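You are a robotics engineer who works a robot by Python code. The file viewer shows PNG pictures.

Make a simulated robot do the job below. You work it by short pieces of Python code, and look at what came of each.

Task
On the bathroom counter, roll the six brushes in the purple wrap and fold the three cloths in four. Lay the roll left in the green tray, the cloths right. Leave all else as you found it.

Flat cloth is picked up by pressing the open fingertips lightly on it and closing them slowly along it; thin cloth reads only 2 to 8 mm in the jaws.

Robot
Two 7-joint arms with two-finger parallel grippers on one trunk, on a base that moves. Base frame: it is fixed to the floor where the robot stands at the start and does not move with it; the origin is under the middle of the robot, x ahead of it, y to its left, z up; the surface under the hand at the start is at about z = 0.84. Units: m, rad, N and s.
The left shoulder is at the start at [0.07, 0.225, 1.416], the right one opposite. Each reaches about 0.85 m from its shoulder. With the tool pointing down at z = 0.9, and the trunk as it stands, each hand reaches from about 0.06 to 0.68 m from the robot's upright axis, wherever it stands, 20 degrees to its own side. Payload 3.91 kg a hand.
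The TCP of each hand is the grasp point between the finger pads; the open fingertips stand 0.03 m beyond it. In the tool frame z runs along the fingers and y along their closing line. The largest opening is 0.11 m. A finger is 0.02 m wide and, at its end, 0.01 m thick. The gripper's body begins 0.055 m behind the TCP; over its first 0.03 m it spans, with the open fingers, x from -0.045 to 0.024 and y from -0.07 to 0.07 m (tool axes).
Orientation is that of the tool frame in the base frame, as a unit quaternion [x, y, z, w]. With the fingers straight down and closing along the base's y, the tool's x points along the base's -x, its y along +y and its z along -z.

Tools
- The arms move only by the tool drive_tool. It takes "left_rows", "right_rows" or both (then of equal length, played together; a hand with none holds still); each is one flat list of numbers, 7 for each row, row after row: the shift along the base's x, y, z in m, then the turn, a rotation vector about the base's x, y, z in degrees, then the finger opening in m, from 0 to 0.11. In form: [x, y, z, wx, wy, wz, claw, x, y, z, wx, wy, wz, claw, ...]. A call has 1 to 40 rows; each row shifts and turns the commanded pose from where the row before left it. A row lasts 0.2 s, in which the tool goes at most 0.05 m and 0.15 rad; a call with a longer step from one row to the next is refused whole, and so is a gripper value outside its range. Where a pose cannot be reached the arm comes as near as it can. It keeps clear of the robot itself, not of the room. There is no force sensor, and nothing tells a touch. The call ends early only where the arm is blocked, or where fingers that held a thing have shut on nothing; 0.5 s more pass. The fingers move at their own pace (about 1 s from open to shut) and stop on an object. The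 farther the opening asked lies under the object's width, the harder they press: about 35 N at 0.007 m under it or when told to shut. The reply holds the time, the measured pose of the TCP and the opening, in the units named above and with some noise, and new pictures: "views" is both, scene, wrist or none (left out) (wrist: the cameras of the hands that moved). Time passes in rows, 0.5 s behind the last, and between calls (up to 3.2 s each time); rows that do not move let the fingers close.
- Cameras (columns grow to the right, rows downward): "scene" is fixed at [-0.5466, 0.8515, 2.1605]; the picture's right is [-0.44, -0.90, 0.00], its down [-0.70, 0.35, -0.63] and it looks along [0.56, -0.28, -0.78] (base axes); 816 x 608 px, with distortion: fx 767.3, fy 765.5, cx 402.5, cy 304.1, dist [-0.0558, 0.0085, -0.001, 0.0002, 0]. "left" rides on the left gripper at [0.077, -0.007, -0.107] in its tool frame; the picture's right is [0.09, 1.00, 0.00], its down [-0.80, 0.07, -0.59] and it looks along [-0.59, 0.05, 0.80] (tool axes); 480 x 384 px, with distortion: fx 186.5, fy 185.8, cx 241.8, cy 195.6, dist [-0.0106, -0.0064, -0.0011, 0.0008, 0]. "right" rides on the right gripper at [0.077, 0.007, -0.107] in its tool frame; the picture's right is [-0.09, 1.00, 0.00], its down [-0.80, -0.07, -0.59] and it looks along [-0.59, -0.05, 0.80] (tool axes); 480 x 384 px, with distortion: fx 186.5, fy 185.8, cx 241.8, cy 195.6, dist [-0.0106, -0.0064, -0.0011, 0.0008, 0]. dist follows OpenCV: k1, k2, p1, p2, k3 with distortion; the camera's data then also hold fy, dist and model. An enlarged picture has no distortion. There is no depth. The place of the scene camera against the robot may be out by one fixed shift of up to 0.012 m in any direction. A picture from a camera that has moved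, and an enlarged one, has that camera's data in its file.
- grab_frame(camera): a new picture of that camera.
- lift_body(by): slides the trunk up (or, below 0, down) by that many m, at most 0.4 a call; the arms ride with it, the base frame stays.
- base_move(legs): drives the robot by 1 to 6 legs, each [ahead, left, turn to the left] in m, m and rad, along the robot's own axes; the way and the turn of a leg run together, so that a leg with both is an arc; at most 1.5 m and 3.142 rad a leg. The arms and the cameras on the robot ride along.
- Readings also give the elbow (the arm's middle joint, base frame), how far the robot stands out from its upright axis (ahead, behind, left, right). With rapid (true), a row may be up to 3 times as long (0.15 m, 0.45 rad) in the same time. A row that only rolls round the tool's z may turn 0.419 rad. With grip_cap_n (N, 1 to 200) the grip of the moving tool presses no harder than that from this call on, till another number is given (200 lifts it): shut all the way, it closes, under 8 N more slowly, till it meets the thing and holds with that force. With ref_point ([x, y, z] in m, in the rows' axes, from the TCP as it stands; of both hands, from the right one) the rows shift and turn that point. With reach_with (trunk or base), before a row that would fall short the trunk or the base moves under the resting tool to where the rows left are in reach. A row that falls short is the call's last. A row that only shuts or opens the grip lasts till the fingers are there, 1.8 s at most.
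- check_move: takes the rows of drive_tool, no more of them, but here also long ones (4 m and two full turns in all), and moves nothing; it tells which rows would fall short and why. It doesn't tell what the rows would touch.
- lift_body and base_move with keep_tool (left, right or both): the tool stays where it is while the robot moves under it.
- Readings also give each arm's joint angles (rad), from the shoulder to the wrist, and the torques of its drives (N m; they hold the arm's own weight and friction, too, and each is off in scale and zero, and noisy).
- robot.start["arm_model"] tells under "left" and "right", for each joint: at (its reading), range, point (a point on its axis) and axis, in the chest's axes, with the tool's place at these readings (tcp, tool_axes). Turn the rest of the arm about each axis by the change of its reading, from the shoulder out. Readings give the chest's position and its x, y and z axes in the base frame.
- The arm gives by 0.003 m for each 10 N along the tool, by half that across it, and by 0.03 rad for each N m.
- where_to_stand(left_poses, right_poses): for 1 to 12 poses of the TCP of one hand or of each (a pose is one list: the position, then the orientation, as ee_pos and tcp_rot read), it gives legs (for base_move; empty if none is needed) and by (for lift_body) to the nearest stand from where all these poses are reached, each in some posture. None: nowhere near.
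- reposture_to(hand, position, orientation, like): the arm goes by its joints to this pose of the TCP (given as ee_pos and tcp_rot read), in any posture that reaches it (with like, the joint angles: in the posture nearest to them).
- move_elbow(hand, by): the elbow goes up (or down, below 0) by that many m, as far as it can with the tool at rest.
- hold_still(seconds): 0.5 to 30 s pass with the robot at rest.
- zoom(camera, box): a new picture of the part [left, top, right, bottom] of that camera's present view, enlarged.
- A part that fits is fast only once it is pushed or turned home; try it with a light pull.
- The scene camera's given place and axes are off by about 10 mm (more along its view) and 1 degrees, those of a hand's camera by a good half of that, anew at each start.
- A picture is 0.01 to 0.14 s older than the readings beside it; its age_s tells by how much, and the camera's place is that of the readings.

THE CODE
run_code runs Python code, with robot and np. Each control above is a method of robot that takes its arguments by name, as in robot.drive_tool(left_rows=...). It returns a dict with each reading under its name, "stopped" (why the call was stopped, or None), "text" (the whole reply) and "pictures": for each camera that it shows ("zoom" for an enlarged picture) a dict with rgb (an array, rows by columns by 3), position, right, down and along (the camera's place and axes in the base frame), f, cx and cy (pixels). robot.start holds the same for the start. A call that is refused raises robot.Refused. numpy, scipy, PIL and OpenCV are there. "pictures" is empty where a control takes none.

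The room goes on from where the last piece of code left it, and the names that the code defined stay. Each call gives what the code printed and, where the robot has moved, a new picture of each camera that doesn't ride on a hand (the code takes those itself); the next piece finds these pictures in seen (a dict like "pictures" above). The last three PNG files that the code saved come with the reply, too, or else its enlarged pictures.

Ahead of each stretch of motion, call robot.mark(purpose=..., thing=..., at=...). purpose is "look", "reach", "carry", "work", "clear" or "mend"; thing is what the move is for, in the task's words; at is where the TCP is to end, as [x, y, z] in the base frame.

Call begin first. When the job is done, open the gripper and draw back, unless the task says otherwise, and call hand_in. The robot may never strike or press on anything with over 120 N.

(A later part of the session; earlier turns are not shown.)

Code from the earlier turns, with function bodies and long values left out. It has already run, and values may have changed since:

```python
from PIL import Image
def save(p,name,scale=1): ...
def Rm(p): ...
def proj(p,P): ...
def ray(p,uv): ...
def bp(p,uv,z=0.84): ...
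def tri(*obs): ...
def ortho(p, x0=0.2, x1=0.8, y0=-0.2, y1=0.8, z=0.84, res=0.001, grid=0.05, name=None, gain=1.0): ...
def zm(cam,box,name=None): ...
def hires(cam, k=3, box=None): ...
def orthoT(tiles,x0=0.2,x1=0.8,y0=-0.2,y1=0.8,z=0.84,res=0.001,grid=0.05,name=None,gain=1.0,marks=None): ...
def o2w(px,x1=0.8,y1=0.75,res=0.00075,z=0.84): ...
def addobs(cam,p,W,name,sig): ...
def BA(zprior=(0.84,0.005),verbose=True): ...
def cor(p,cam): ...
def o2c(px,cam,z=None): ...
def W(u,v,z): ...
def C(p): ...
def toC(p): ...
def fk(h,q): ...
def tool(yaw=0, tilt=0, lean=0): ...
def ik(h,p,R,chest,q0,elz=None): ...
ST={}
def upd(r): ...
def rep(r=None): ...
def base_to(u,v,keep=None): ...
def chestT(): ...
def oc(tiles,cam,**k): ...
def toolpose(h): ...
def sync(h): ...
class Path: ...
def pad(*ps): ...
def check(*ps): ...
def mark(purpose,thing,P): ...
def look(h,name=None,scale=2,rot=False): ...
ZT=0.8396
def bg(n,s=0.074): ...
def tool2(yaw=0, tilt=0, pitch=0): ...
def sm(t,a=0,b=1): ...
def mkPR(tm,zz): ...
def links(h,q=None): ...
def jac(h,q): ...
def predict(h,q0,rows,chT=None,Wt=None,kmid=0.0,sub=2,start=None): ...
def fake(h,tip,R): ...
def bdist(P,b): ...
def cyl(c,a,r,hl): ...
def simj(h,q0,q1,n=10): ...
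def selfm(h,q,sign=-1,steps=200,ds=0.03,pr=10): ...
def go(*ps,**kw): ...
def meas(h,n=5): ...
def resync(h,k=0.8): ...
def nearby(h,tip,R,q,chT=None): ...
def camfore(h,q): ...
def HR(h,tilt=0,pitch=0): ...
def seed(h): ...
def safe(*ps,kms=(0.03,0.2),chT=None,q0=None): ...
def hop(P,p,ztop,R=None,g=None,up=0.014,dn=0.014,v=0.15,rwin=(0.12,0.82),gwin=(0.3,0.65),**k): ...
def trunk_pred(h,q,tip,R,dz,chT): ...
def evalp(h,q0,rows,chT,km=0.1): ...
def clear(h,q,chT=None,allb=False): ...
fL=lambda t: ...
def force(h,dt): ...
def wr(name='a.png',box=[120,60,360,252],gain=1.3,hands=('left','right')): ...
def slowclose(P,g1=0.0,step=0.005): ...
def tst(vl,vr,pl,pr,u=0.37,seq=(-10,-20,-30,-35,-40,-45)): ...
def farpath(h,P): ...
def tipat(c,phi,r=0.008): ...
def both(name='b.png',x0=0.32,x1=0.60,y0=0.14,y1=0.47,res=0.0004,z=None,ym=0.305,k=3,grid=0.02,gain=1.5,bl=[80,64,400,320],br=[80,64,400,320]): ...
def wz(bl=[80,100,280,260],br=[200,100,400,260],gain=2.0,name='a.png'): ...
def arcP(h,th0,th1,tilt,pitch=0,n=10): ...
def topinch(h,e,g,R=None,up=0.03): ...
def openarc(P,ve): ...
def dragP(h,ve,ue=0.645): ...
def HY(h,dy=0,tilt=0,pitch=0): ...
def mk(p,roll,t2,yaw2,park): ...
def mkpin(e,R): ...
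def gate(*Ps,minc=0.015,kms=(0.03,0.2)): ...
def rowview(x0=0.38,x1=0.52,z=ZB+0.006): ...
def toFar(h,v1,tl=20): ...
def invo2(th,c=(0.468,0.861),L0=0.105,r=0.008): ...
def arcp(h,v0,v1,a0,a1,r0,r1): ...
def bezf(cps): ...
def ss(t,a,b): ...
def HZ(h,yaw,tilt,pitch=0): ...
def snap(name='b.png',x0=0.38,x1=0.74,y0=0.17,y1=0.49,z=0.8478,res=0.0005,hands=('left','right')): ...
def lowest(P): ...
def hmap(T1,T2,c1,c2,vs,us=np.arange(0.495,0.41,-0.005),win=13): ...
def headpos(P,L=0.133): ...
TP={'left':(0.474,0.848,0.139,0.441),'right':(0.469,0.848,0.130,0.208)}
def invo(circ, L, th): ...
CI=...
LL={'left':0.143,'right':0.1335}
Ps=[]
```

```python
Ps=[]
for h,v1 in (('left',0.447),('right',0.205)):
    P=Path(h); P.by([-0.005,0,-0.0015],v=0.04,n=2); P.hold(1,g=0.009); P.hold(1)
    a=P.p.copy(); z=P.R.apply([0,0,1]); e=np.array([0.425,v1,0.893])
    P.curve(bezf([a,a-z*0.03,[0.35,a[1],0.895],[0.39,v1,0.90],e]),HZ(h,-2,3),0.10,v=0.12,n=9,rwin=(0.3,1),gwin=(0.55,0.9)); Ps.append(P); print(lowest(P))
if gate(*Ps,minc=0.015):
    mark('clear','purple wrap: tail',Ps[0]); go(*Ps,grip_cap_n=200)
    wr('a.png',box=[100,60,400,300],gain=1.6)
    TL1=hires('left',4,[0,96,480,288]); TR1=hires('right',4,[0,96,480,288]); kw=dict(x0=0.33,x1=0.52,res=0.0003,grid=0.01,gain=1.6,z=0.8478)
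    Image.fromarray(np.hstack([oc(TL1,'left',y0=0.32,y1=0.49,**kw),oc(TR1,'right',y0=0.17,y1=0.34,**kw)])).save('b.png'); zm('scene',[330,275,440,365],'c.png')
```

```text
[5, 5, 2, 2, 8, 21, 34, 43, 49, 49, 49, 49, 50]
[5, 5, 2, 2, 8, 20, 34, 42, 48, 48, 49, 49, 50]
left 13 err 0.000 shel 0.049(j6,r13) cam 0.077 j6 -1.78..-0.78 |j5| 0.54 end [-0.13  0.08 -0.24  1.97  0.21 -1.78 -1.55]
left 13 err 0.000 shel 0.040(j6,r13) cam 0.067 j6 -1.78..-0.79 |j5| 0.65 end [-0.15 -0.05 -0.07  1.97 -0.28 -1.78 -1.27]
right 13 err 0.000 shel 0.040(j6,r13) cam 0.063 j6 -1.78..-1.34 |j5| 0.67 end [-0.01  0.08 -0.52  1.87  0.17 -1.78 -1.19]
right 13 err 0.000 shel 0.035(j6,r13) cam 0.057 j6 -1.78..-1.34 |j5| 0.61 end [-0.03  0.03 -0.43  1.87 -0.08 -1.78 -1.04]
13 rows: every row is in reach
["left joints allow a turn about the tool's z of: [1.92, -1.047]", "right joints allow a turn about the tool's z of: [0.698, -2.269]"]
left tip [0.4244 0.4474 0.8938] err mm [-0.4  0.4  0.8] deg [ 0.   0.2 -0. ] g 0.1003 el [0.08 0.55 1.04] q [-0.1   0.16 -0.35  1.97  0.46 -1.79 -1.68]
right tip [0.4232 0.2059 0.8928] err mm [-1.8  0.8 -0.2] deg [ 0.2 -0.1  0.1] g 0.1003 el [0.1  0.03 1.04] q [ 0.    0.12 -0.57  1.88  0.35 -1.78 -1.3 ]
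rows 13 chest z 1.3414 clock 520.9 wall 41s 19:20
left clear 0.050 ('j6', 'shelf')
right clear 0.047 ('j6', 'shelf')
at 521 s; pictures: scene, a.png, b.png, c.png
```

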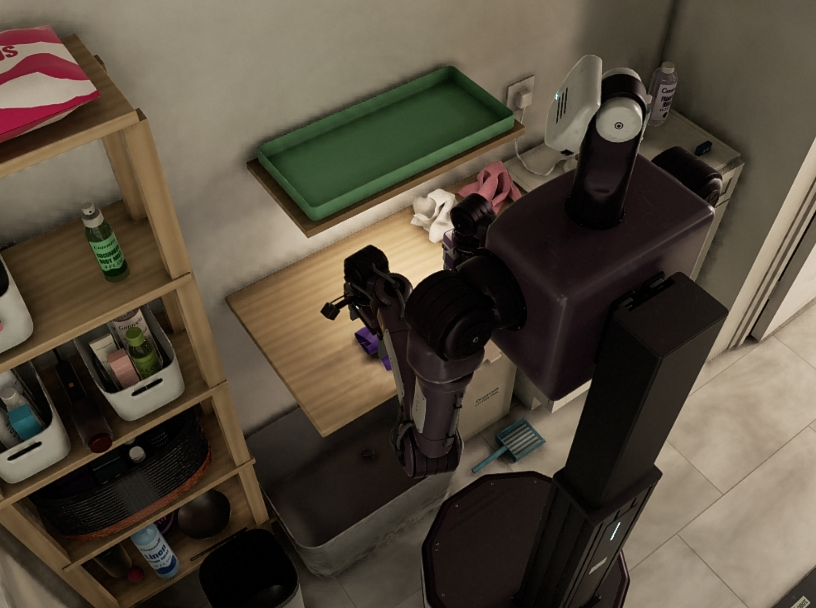

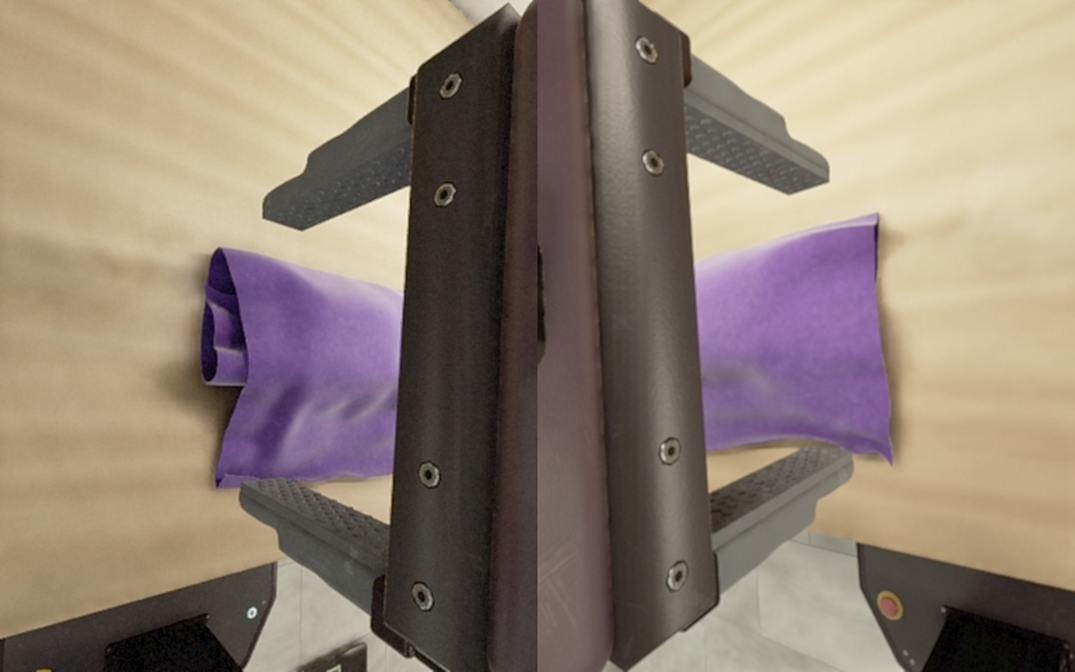

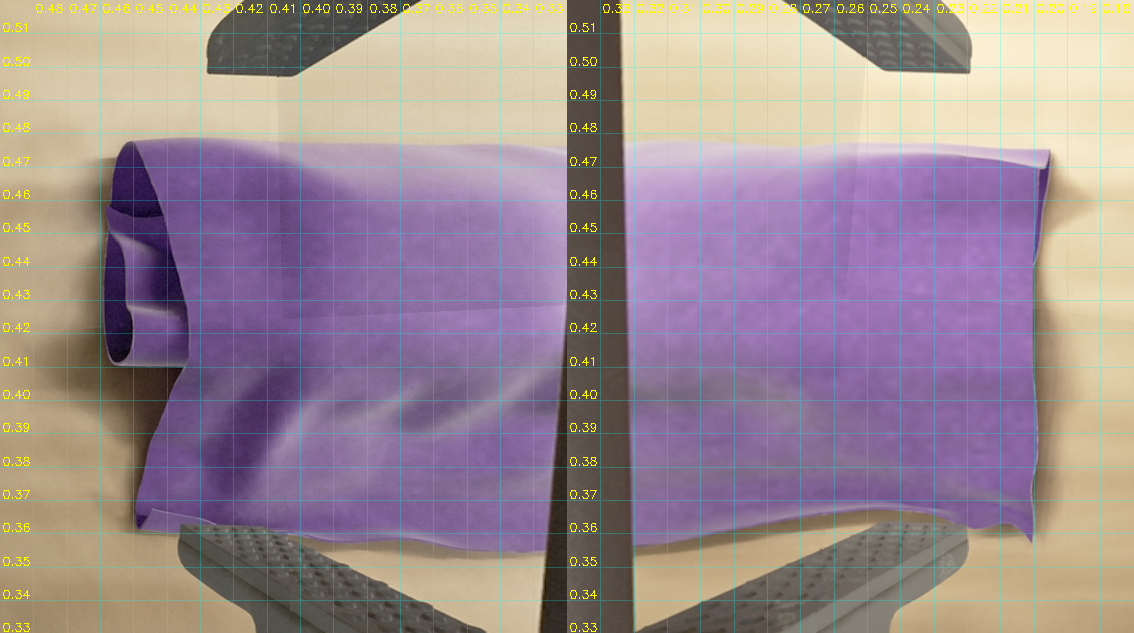

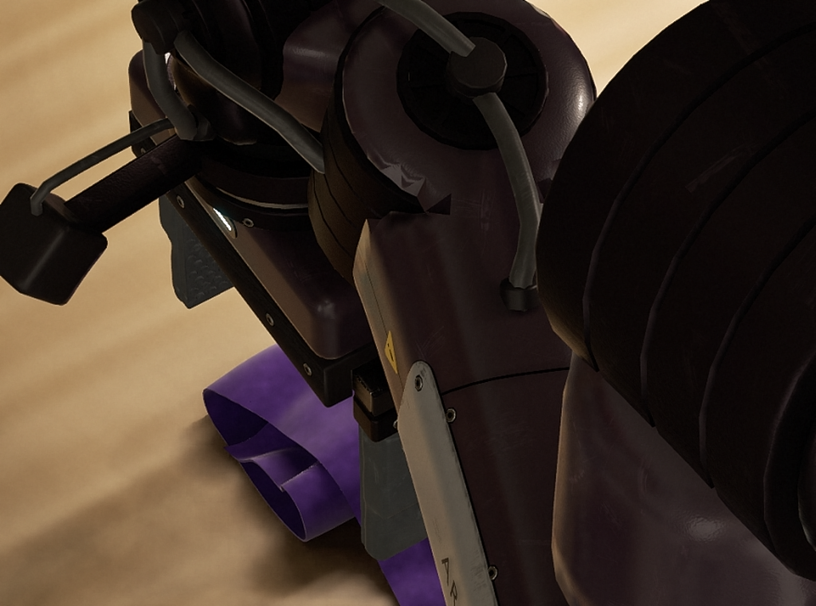

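```python
Ps=[]
for h,e in (('left',[0.4432,0.442,0.8414]),('right',[0.4395,0.211,0.8420])):
    P=Path(h); a=P.p.copy(); e=np.array(e)
    P.curve(bezf([a,e+[-0.002,0,0.045],e+[0,0,0.02],e]),HZ(h,-1.5,0),0.082,v=0.08,n=6,rwin=(0.2,0.8),gwin=(0,0.3)); Ps.append(P); print(lowest(P))
if gate(*Ps,minc=0.015):
    mark('reach','the roll: its two empty ends',Ps[0]); go(*Ps,grip_cap_n=200)
    wr('a.png',box=[110,70,380,286],gain=1.6)
    Ps=[Path('left').grip(0.04,5),Path('right').grip(0.04,5)]; go(*Ps,grip_cap_n=200)
    wr('b.png',box=[110,70,380,286],gain=1.6); zm('scene',[330,275,440,365],'c.png')
```

```text
[48, 41, 30, 18, 7, 2]
[48, 40, 29, 17, 8, 2]
left 6 err 0.000 shel 0.042(j6,r3) cam 0.080 j6 -1.78..-1.69 |j5| 0.45 end [-0.05  0.06 -0.28  1.74  0.39 -1.69 -1.69]
left 6 err 0.000 shel 0.044(j6,r2) cam 0.078 j6 -1.77..-1.68 |j5| 0.40 end [-0.07  0.03 -0.21  1.75  0.14 -1.68 -1.52]
right 6 err 0.000 shel 0.038(j6,r2) cam 0.068 j6 -1.78..-1.69 |j5| 0.33 end [ 0.04  0.02 -0.5   1.66  0.28 -1.69 -1.32]
right 6 err 0.000 shel 0.036(j6,r2) cam 0.066 j6 -1.78..-1.68 |j5| 0.29 end [ 0.02  0.   -0.45  1.66  0.07 -1.68 -1.18]
6 rows: every row is in reach
["left joints allow a turn about the tool's z of: [2.269, -1.222]", "right joints allow a turn about the tool's z of: [1.047, -2.618]"]
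left tip [0.443  0.4424 0.842 ] err mm [-0.3  0.4  0.6] deg [ 0.1 -0.2 -0.1] g 0.0823 el [0.09 0.52 1.04] q [-0.05  0.07 -0.3   1.76  0.43 -1.69 -1.71]
right tip [0.4373 0.2122 0.842 ] err mm [-2.2  1.2  0. ] deg [ 0.2 -0.   0.1] g 0.0825 el [0.11 0.06 1.04] q [ 0.02  0.03 -0.51  1.68  0.31 -1.68 -1.35]
rows 6 chest z 1.3414 clock 522.4 wall 15s 19:21
left clear 0.061 ('j6', 'shelf')
right clear 0.062 ('j6', 'shelf')
["left joints allow a turn about the tool's z of: [2.269, -1.222]", "right joints allow a turn about the tool's z of: [1.047, -2.618]"]
left tip [0.4428 0.4426 0.8419] err mm [-0.4  0.4  0.5] deg [ 0.3 -0.  -0.1] g 0.0385 el [0.09 0.52 1.04] q [-0.05  0.08 -0.31  1.75  0.43 -1.7  -1.7 ]
right tip [0.4375 0.212  0.8419] err mm [-1.9  1.1 -0.1] deg [-0.2  0.   0.1] g 0.0387 el [0.11 0.06 1.04] q [ 0.03  0.03 -0.52  1.68  0.31 -1.69 -1.35]
rows 5 chest z 1.3414 clock 525.3 wall 47s 19:22
left clear 0.061 ('j6', 'shelf')
right clear 0.061 ('j6', 'shelf')
at 526 s; pictures: scene, a.png, b.png, c.png
```

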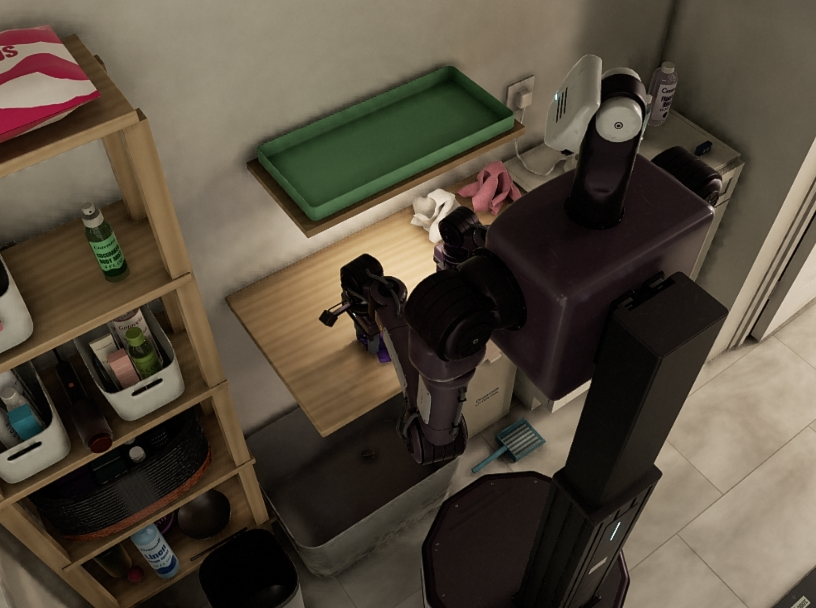

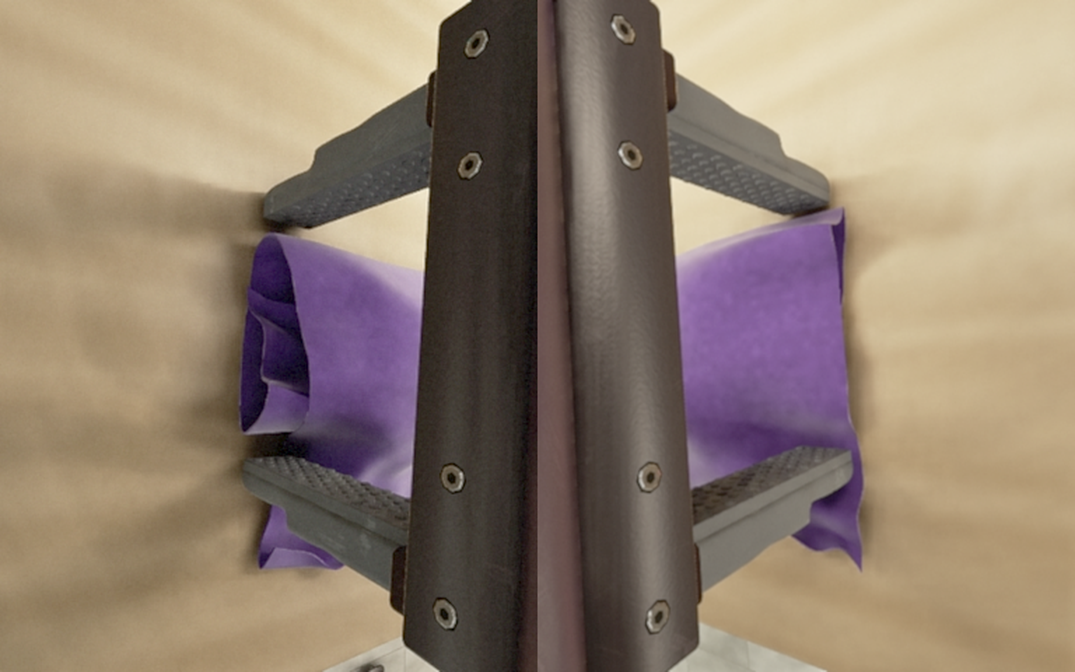

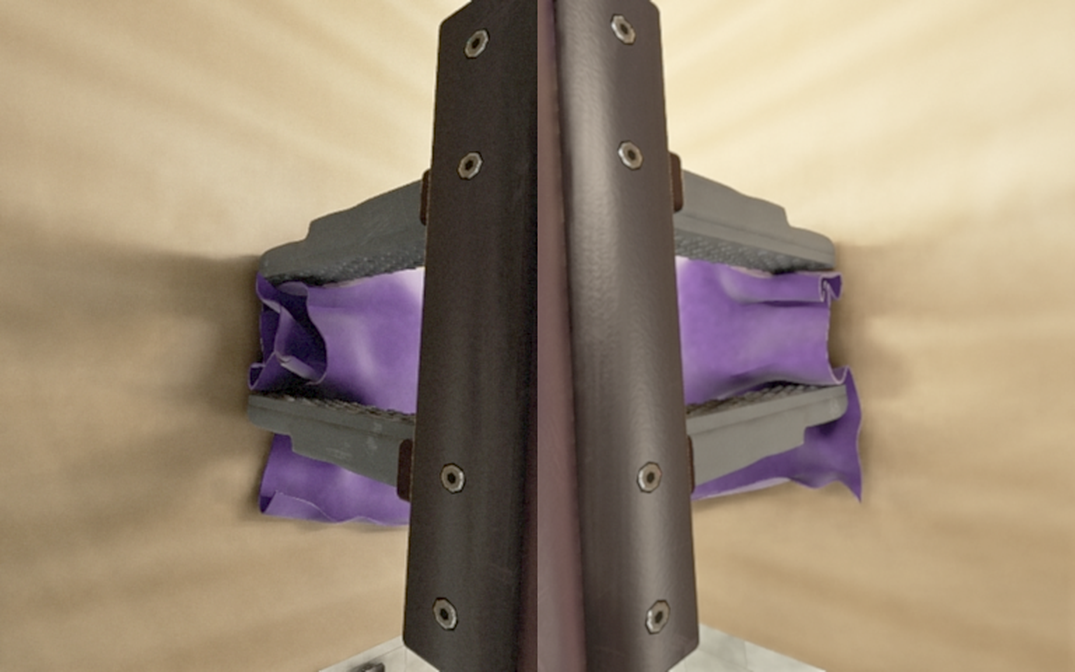

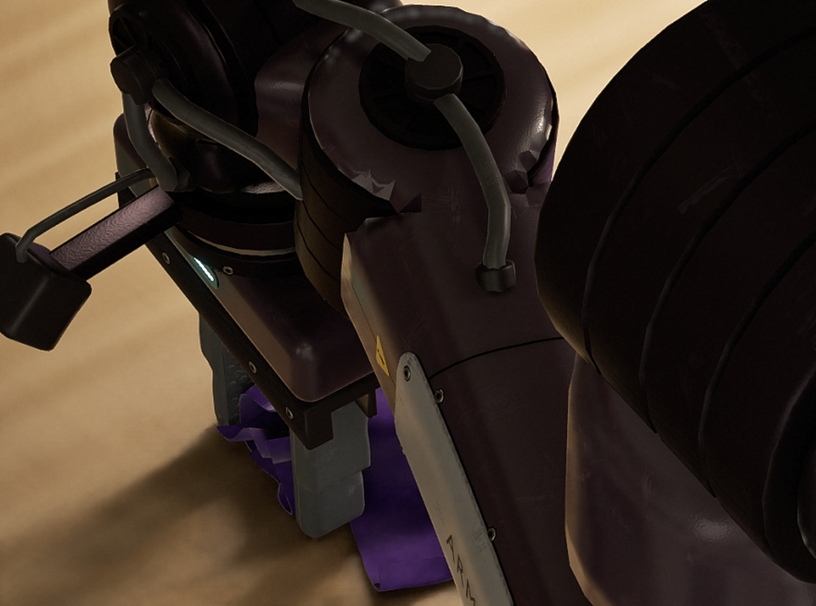

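```python
Ps=[Path('left').grip(0.02,2),Path('right').grip(0.02,2)]; go(*Ps,grip_cap_n=200,quiet=True); print(ST['left_grip_width'],ST['right_grip_width'])
Ps=[Path('left').grip(0.0),Path('right').grip(0.0)]; go(*Ps,grip_cap_n=15)
wr('b.png',box=[110,70,380,286],gain=1.6); zm('scene',[330,275,440,365],'c.png')
```

```text
["left joints allow a turn about the tool's z of: [2.269, -1.222]", "right joints allow a turn about the tool's z of: [1.047, -2.618]"]
0.0185 0.0187
["left joints allow a turn about the tool's z of: [2.269, -1.222]", "right joints allow a turn about the tool's z of: [1.047, -2.618]"]
left tip [0.4429 0.4421 0.8422] err mm [-0.3  0.1  0.8] deg [ 0.   0.  -0.2] g 0.0044 el [0.09 0.52 1.04] q [-0.05  0.07 -0.3   1.75  0.42 -1.7  -1.71]
right tip [0.4377 0.2128 0.8425] err mm [-1.7  1.7  0.5] deg [0.3 0.2 0.1] g 0.0051 el [0.11 0.06 1.04] q [ 0.02  0.02 -0.51  1.68  0.31 -1.69 -1.35]
rows 1 chest z 1.3414 clock 529.6 wall 33s 19:24
left clear 0.061 ('j6', 'shelf')
right clear 0.061 ('j6', 'shelf')
at 530 s; pictures: scene, b.png, c.png
```

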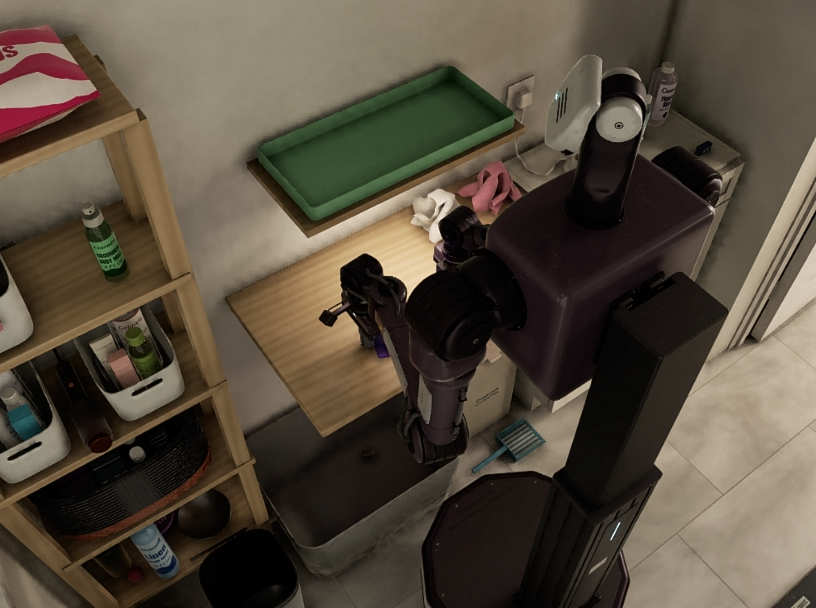

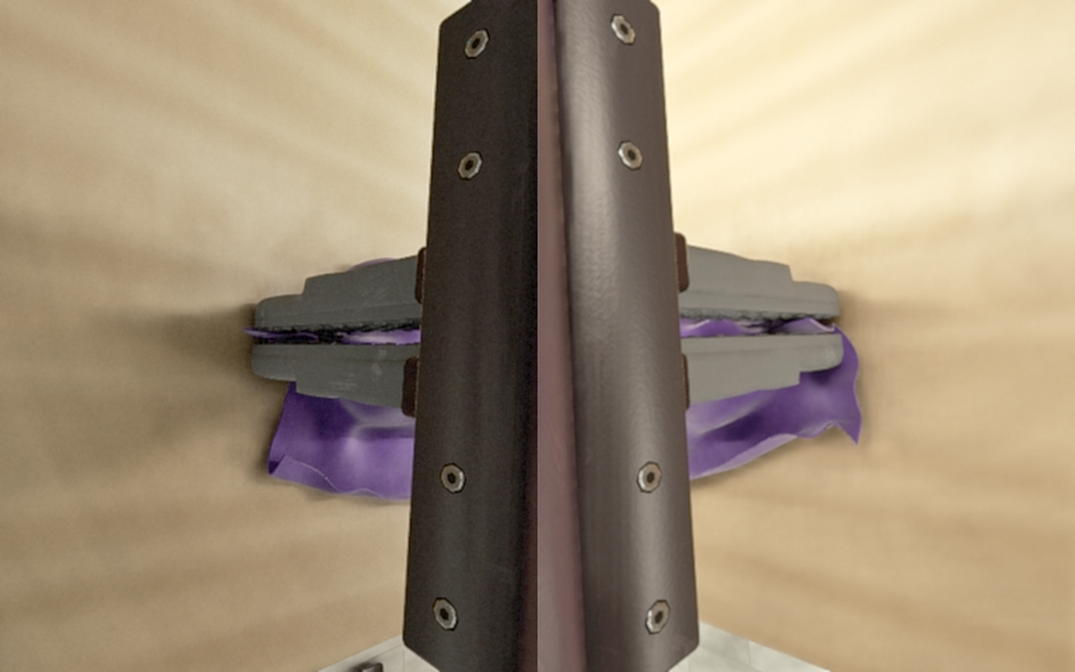

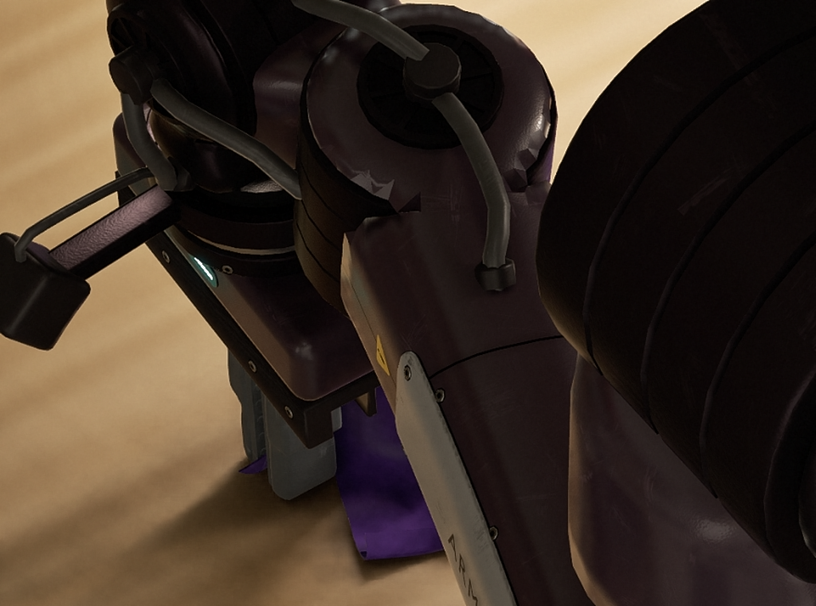

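```python
Ps=[]
for h,dv in (('left',-0.0015),('right',0.0015)):
    P=Path(h); a=P.p.copy(); e=np.array([0.452+(0.002 if h=='right' else 0),a[1]+dv+0.01,0.895])
    P.curve(bezf([a,a+[0,dv,0.03],e]),HZ(h,0,14),v=0.05,n=7,rwin=(0.1,0.9)); Ps.append(P)
if gate(*Ps,minc=0.015):
    mark('carry','the roll',Ps[0]); go(*Ps,grip_cap_n=15)
    wr('b.png',box=[110,70,380,286],gain=1.6); zm('scene',[330,265,440,355],'c.png')
```

```text
left 7 err 0.000 shel 0.054(j6,r2) cam 0.081 j6 -1.70..-1.56 |j5| 0.41 end [-0.17  0.13 -0.29  2.    0.39 -1.57 -1.63]
left 7 err 0.000 shel 0.056(j6,r2) cam 0.078 j6 -1.70..-1.55 |j5| 0.35 end [-0.19  0.1  -0.21  2.01  0.07 -1.57 -1.41]
right 8 err 0.000 shel 0.050(j6,r8) cam 0.070 j6 -1.70..-1.60 |j5| 0.30 end [ 0.05  0.17 -0.67  1.87  0.28 -1.61 -1.17]
right 8 err 0.000 shel 0.046(j6,r8) cam 0.063 j6 -1.70..-1.60 |j5| 0.25 end [ 0.02  0.15 -0.59  1.88  0.01 -1.61 -0.98]
8 rows: every row is in reach
["left joints allow a turn about the tool's z of: [2.618, -1.92]", "right joints allow a turn about the tool's z of: [4.887, -2.967]"]
left tip [0.4515 0.4509 0.8952] err mm [-0.5  0.4  0.2] deg [ 0.1 -0.1 -0.2] g 0.0042 el [0.06 0.55 1.04] q [-0.17  0.16 -0.33  2.01  0.45 -1.57 -1.66]
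right tip [0.4522 0.2233 0.8947] err mm [-1.7  0.7 -0.3] deg [0.2 0.1 0.2] g 0.0048 el [0.11 0.01 1.04] q [ 0.04  0.18 -0.68  1.89  0.34 -1.61 -1.22]
rows 8 chest z 1.3414 clock 531.7 wall 38s 19:25
left clear 0.066 ('j6', 'shelf')
right clear 0.055 ('j6', 'shelf')
at 532 s; pictures: scene, b.png, c.png
```

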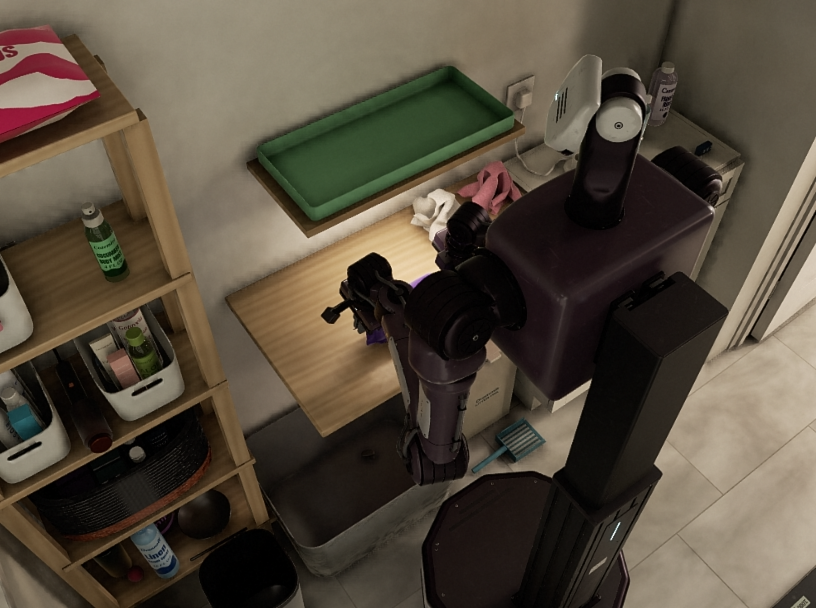

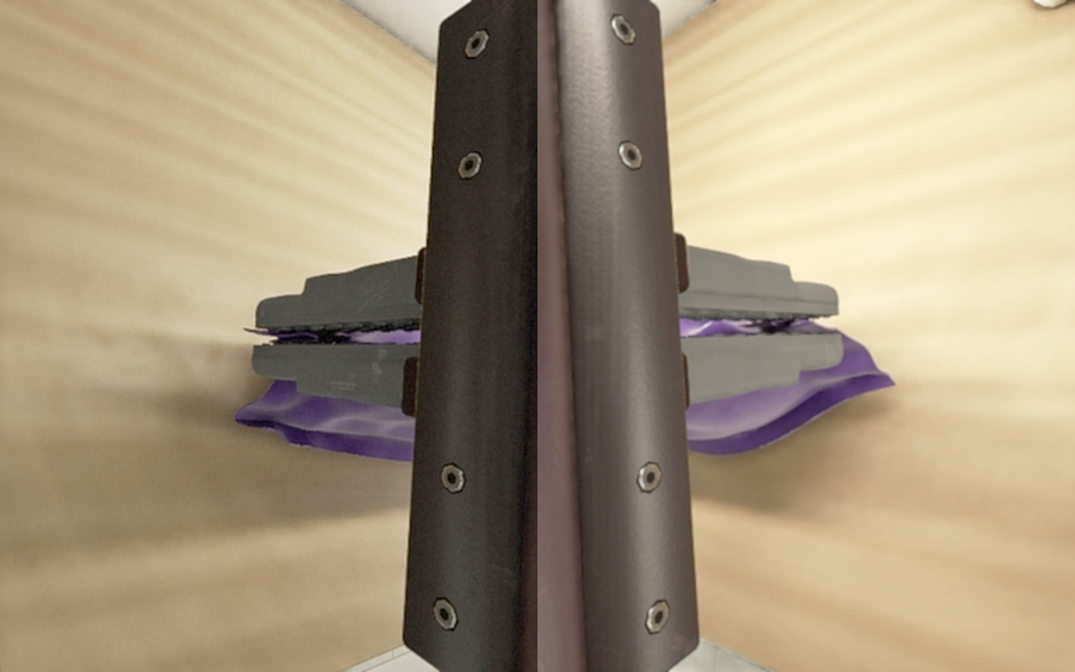

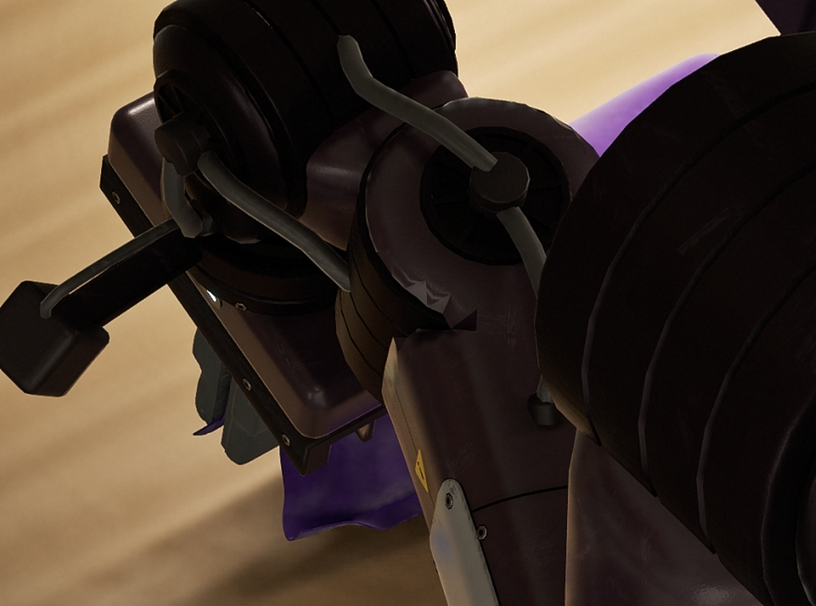

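```python
pl=cor(zm('left',[110,70,380,286]),'left'); psn=cor(zm('scene',[330,265,440,355]),'scene')
X,e=tri((pl,(180.4,169.3)),(psn,(289,539))); print('corner',np.round(C(X),4),e)
def edgecurve(p,uv,p2,uvs2):
    best=[]
    for q in uvs2:
        X,e=tri((p,uv),(p2,q)); best.append((np.abs(e).sum(),np.round(C(X),4)))
    return min(best,key=lambda b:b[0])
sc_edge=[(x,y) for x,y in zip(np.arange(289,425,4),np.interp(np.arange(289,425,4),[289,310,335,355,385,405,425],[539,535,524,520,530,522,516]))]
for x,y in ((275,432),(300,445),(350,454),(400,461)):
    print(edgecurve(pl,(479-y/1.4,x/1.4),psn,sc_edge))
def parkpaths(u0,u1,dv,z0=0.895,zl=0.846,t0=14,t1=14):
    Ps=[]
    for h in ('left','right'):
        P=Path(h); a=P.p.copy(); du=0.002 if h=='right' else 0; v=a[1]+dv
        P.curve(bezf([a,[u0+du+0.005,a[1]+dv*0.5,z0],[u0+du+0.012,v,z0-0.004],[u0+du,v,0.880]]),HZ(h,0,t0),v=0.12,n=8,ease=(True,False))
        P.curve(bezf([P.p,[u0+du-0.02,v,0.866],[u1+du+0.03,v,zl+0.004],[u1+du,v,zl]]),HZ(h,0,t1),v=0.06,n=8,ease=(False,True)); Ps.append(P)
    return Ps
for dv in (0.15,0.13):
    Ps=parkpaths(0.475,0.39,dv); print(np.round(Ps[0].p,3),np.round(Ps[1].p,3)); gate(*Ps)
```

```text
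corner [0.4277 0.4505 0.8599] [array([-0.3, -0.8]), array([ 0.7, -1. ])]
(np.float64(0.30000000000000004), array([0.4217, 0.4336, 0.8616]))
(np.float64(0.7000000000000001), array([0.4164, 0.4151, 0.8527]))
(np.float64(43.099999999999994), array([0.4073, 0.4122, 0.8741]))
(np.float64(88.9), array([0.3989, 0.4169, 0.8989]))
[0.39  0.6   0.846] [0.392 0.372 0.846]
left 17 err 0.000 shel 0.033(j6,r5) rack 0.021(body,r8) cam 0.081 j6 -1.57..-1.41 |j5| 0.43 end [-0.3  -0.29  0.43  2.02  0.03 -1.41 -2.11]
left 17 err 0.000 shel 0.037(j6,r6) rack 0.021(body,r8) cam 0.081 j6 -1.57..-1.41 |j5| 0.54 end [-0.29 -0.24  0.53  2.   -0.54 -1.41 -1.61]
right 17 err 0.000 shel 0.024(j6,r6) cam 0.062 j6 -1.61..-1.53 |j5| 0.33 end [ 0.22  0.03 -1.12  1.57  0.31 -1.53 -0.76]
right 17 err 0.000 shel 0.021(j6,r6) cam 0.058 j6 -1.61..-1.53 |j5| 0.28 end [ 0.22  0.04 -1.05  1.58 -0.12 -1.53 -0.41]
17 rows: every row is in reach
[0.39  0.58  0.846] [0.392 0.353 0.846]
left 17 err 0.000 shel 0.031(j6,r6) rack 0.040(body,r8) cam 0.081 j6 -1.57..-1.40 |j5| 0.43 end [-0.35 -0.26  0.34  2.04  0.05 -1.4  -2.04]
left 17 err 0.000 shel 0.039(j6,r6) rack 0.040(body,r8) cam 0.081 j6 -1.57..-1.39 |j5| 0.51 end [-0.34 -0.2   0.44  2.02 -0.51 -1.39 -1.53]
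right 17 err 0.000 shel 0.024(j6,r6) cam 0.062 j6 -1.61..-1.53 |j5| 0.33 end [ 0.19  0.08 -1.1   1.63  0.3  -1.53 -0.78]
right 17 err 0.000 shel 0.021(j6,r6) cam 0.058 j6 -1.61..-1.53 |j5| 0.28 end [ 0.19  0.09 -1.02  1.64 -0.12 -1.53 -0.43]
17 rows: every row is in reach
at 532 s; pictures: scene, 1806_zoom.png, 1807_zoom.png
```

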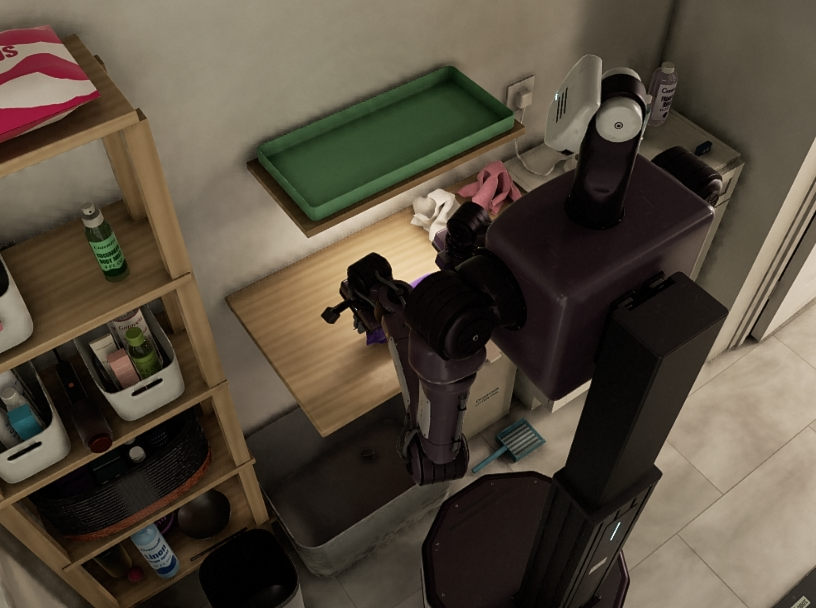

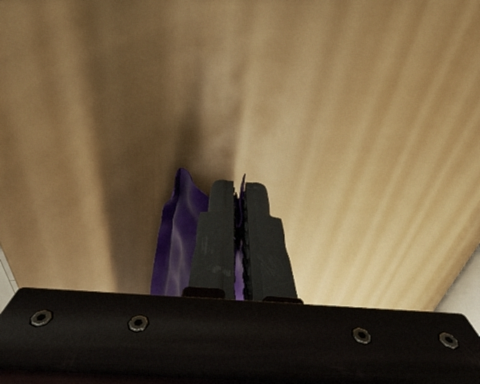

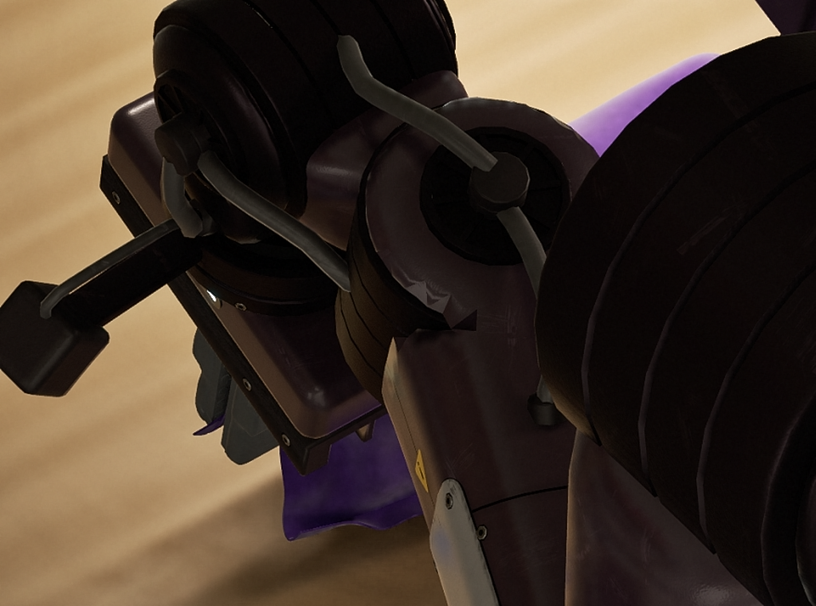

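```python
Ps=[]
for h in ('left','right'):
    P=Path(h); a=P.p.copy(); du=0.002 if h=='right' else 0; e=np.array([0.515+du,a[1]+0.14,0.892])
    P.curve(bezf([a,[0.49+du,a[1]+0.05,0.897],e]),HZ(h,0,48),v=0.11,n=10,rwin=(0,0.8)); Ps.append(P)
if gate(*Ps,minc=0.015):
    mark('carry','the roll',Ps[0]); go(*Ps,grip_cap_n=15)
    pl=cor(zm('left',[110,70,380,286]),'left'); pr=cor(zm('right',[100,70,370,286]),'right'); psn=cor(zm('scene',[270,270,400,370],'c.png'),'scene')
    im=np.hstack([np.rot90(pl['rgb'],1),np.rot90(pr['rgb'],-1)]); im=(255*(im/255.)**(1/1.6)).astype(np.uint8); Image.fromarray(im).resize((1075,672),Image.LANCZOS).save('b.png')
```

```text
left 10 err 0.000 rack 0.048(body,r10) coun 0.057(body,r10) cam 0.081 j6 -1.51..-0.75 |j5| 0.44 end [-0.3  -0.14  0.42  1.92 -0.44 -0.75 -1.56]
left 10 err 0.000 rack 0.048(body,r10) coun 0.057(body,r10) cam 0.081 j6 -1.51..-0.63 |j5| 0.37 end [-0.42  0.51  0.03  1.94 -0.22 -0.63 -0.96]
right 10 err 0.000 shel 0.055(j6,r1) coun 0.057(body,r10) cam 0.071 j6 -1.57..-1.26 |j5| 0.77 end [ 0.64  0.13 -1.63  1.46  0.73 -1.26 -0.66]
right 10 err 0.000 shel 0.054(j6,r1) coun 0.057(body,r10) cam 0.069 j6 -1.57..-1.32 |j5| 0.49 end [ 0.76  0.17 -1.7   1.5   0.4  -1.32 -0.27]
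10 rows: every row is in reach
["left joints allow a turn about the tool's z of: [2.618, -0.175]", "right joints allow a turn about the tool's z of: [1.745, -4.887]"]
left tip [0.515  0.5915 0.8923] err mm [-0.   0.9  0.3] deg [-0.1 -0.   0.3] g 0.0042 el [0.01 0.5  1.05] q [-0.35 -0.06  0.36  1.95 -0.4  -0.73 -1.48]
right tip [0.5159 0.3639 0.8919] err mm [-1.   1.3 -0.1] deg [0.1 0.1 0.2] g 0.0048 el [0.26 0.04 1.09] q [ 0.6   0.12 -1.6   1.47  0.84 -1.24 -0.79]
rows 10 chest z 1.3408 clock 535.4 wall 63s 19:27
left clear 0.052 ('body', 'rack')
right clear 0.059 ('body', 'counter')
at 535 s; pictures: scene, c.png, b.png
```

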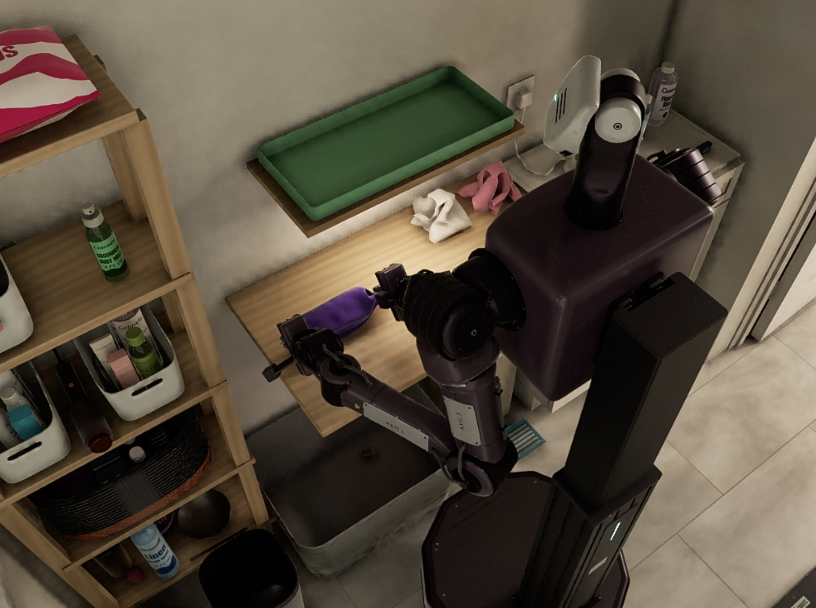

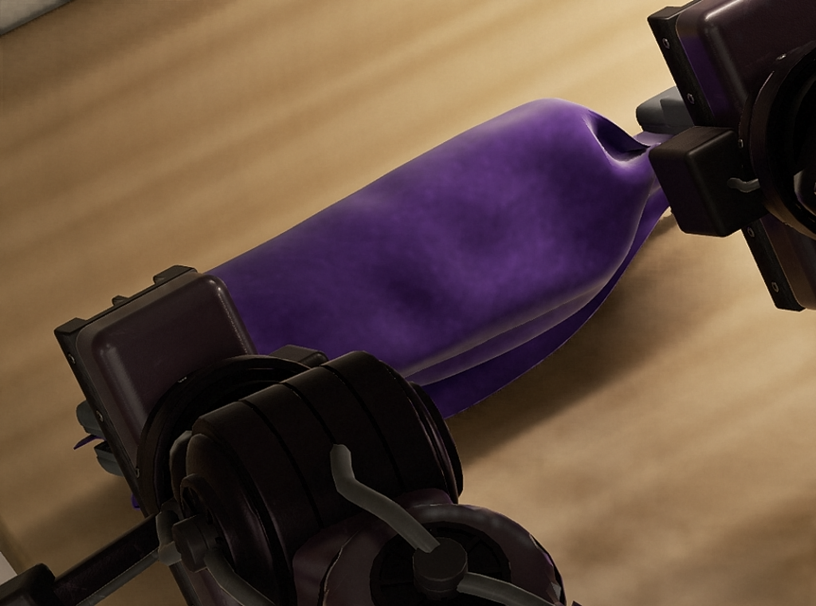

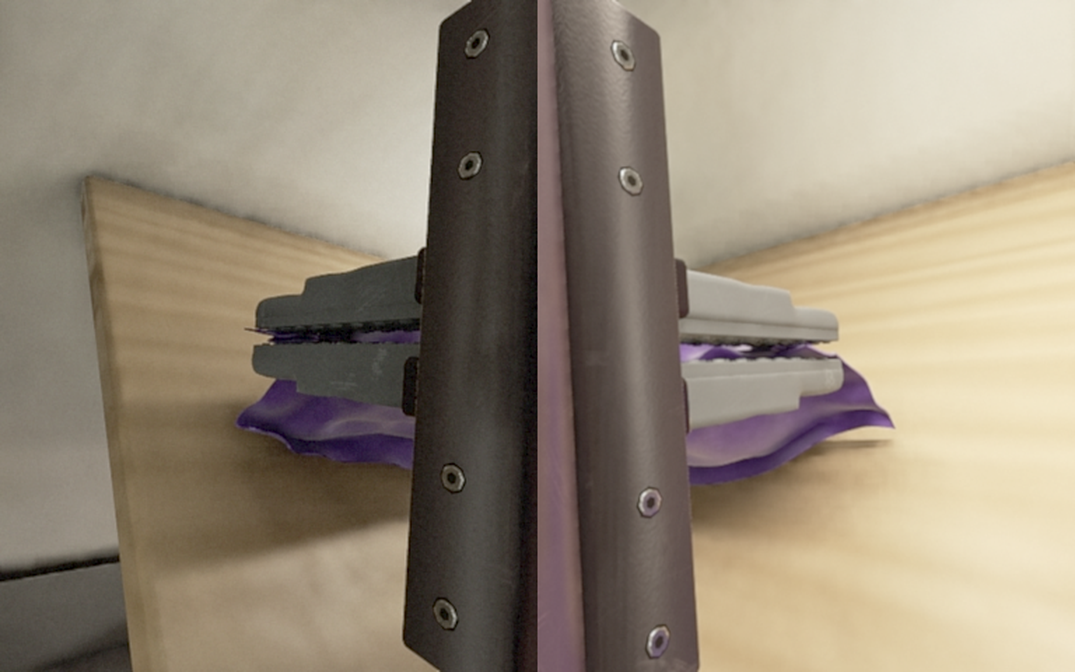

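```python
Ps=[]
for h in ('left','right'):
    P=Path(h); a=P.p.copy(); du=0.0015 if h=='right' else 0; v=a[1]+0.008
    P.curve(bezf([a,[0.495+du,v,0.876],[0.455+du,v,0.858],[0.405+du,v,0.8485]]),HZ(h,0,30),v=0.06,n=11,rwin=(0.5,1)); Ps.append(P); print(lowest(P))
if gate(*Ps,minc=0.015):
    mark('carry','the roll: set down with its tail underneath',Ps[0]); go(*Ps,grip_cap_n=15)
    wr('b.png',box=[110,70,380,286],gain=1.6); zm('scene',[280,290,410,390],'c.png')
```

```text
[42, 37, 31, 26, 22, 18, 14, 11, 9, 6, 5, 4]
[42, 37, 31, 26, 22, 18, 14, 11, 9, 6, 5, 4]
left 12 err 0.000 rack 0.050(body,r1) coun 0.034(body,r5) cam 0.081 j6 -0.91..-0.61 |j5| 0.61 end [-0.55  0.1   0.36  2.04 -0.61 -0.91 -1.15]
left 12 err 0.000 rack 0.050(body,r1) coun 0.034(body,r5) cam 0.081 j6 -0.73..-0.54 |j5| 0.42 end [-0.63  0.83  0.01  2.05 -0.42 -0.73 -0.49]
right 12 err 0.000 coun 0.034(body,r5) cam 0.068 j6 -1.41..-1.23 |j5| 0.93 end [ 0.41  0.13 -1.51  1.58  0.69 -1.41 -0.75]
right 12 err 0.000 coun 0.034(body,r5) cam 0.064 j6 -1.43..-1.24 |j5| 0.80 end [ 0.47  0.17 -1.5   1.62  0.29 -1.43 -0.36]
12 rows: every row is in reach
["left joints allow a turn about the tool's z of: [2.793, -0.175]", "right joints allow a turn about the tool's z of: [1.571, -4.887]"]
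left tip [0.4048 0.5999 0.8494] err mm [-0.2  1.3  0.9] deg [0.1 0.1 0.2] g 0.0042 el [-0.04  0.49  1.07] q [-0.51 -0.08  0.44  2.06 -0.61 -0.96 -1.34]
right tip [0.4056 0.3713 0.8488] err mm [-0.8  0.6  0.3] deg [0.2 0.2 0.2] g 0.0048 el [0.2  0.04 1.06] q [ 0.4   0.12 -1.51  1.59  0.77 -1.4  -0.83]
rows 12 chest z 1.3403 clock 538.2 wall 45s 19:29
left clear 0.052 ('body', 'counter')
right clear 0.051 ('body', 'counter')
at 539 s; pictures: scene, b.png, c.png
```

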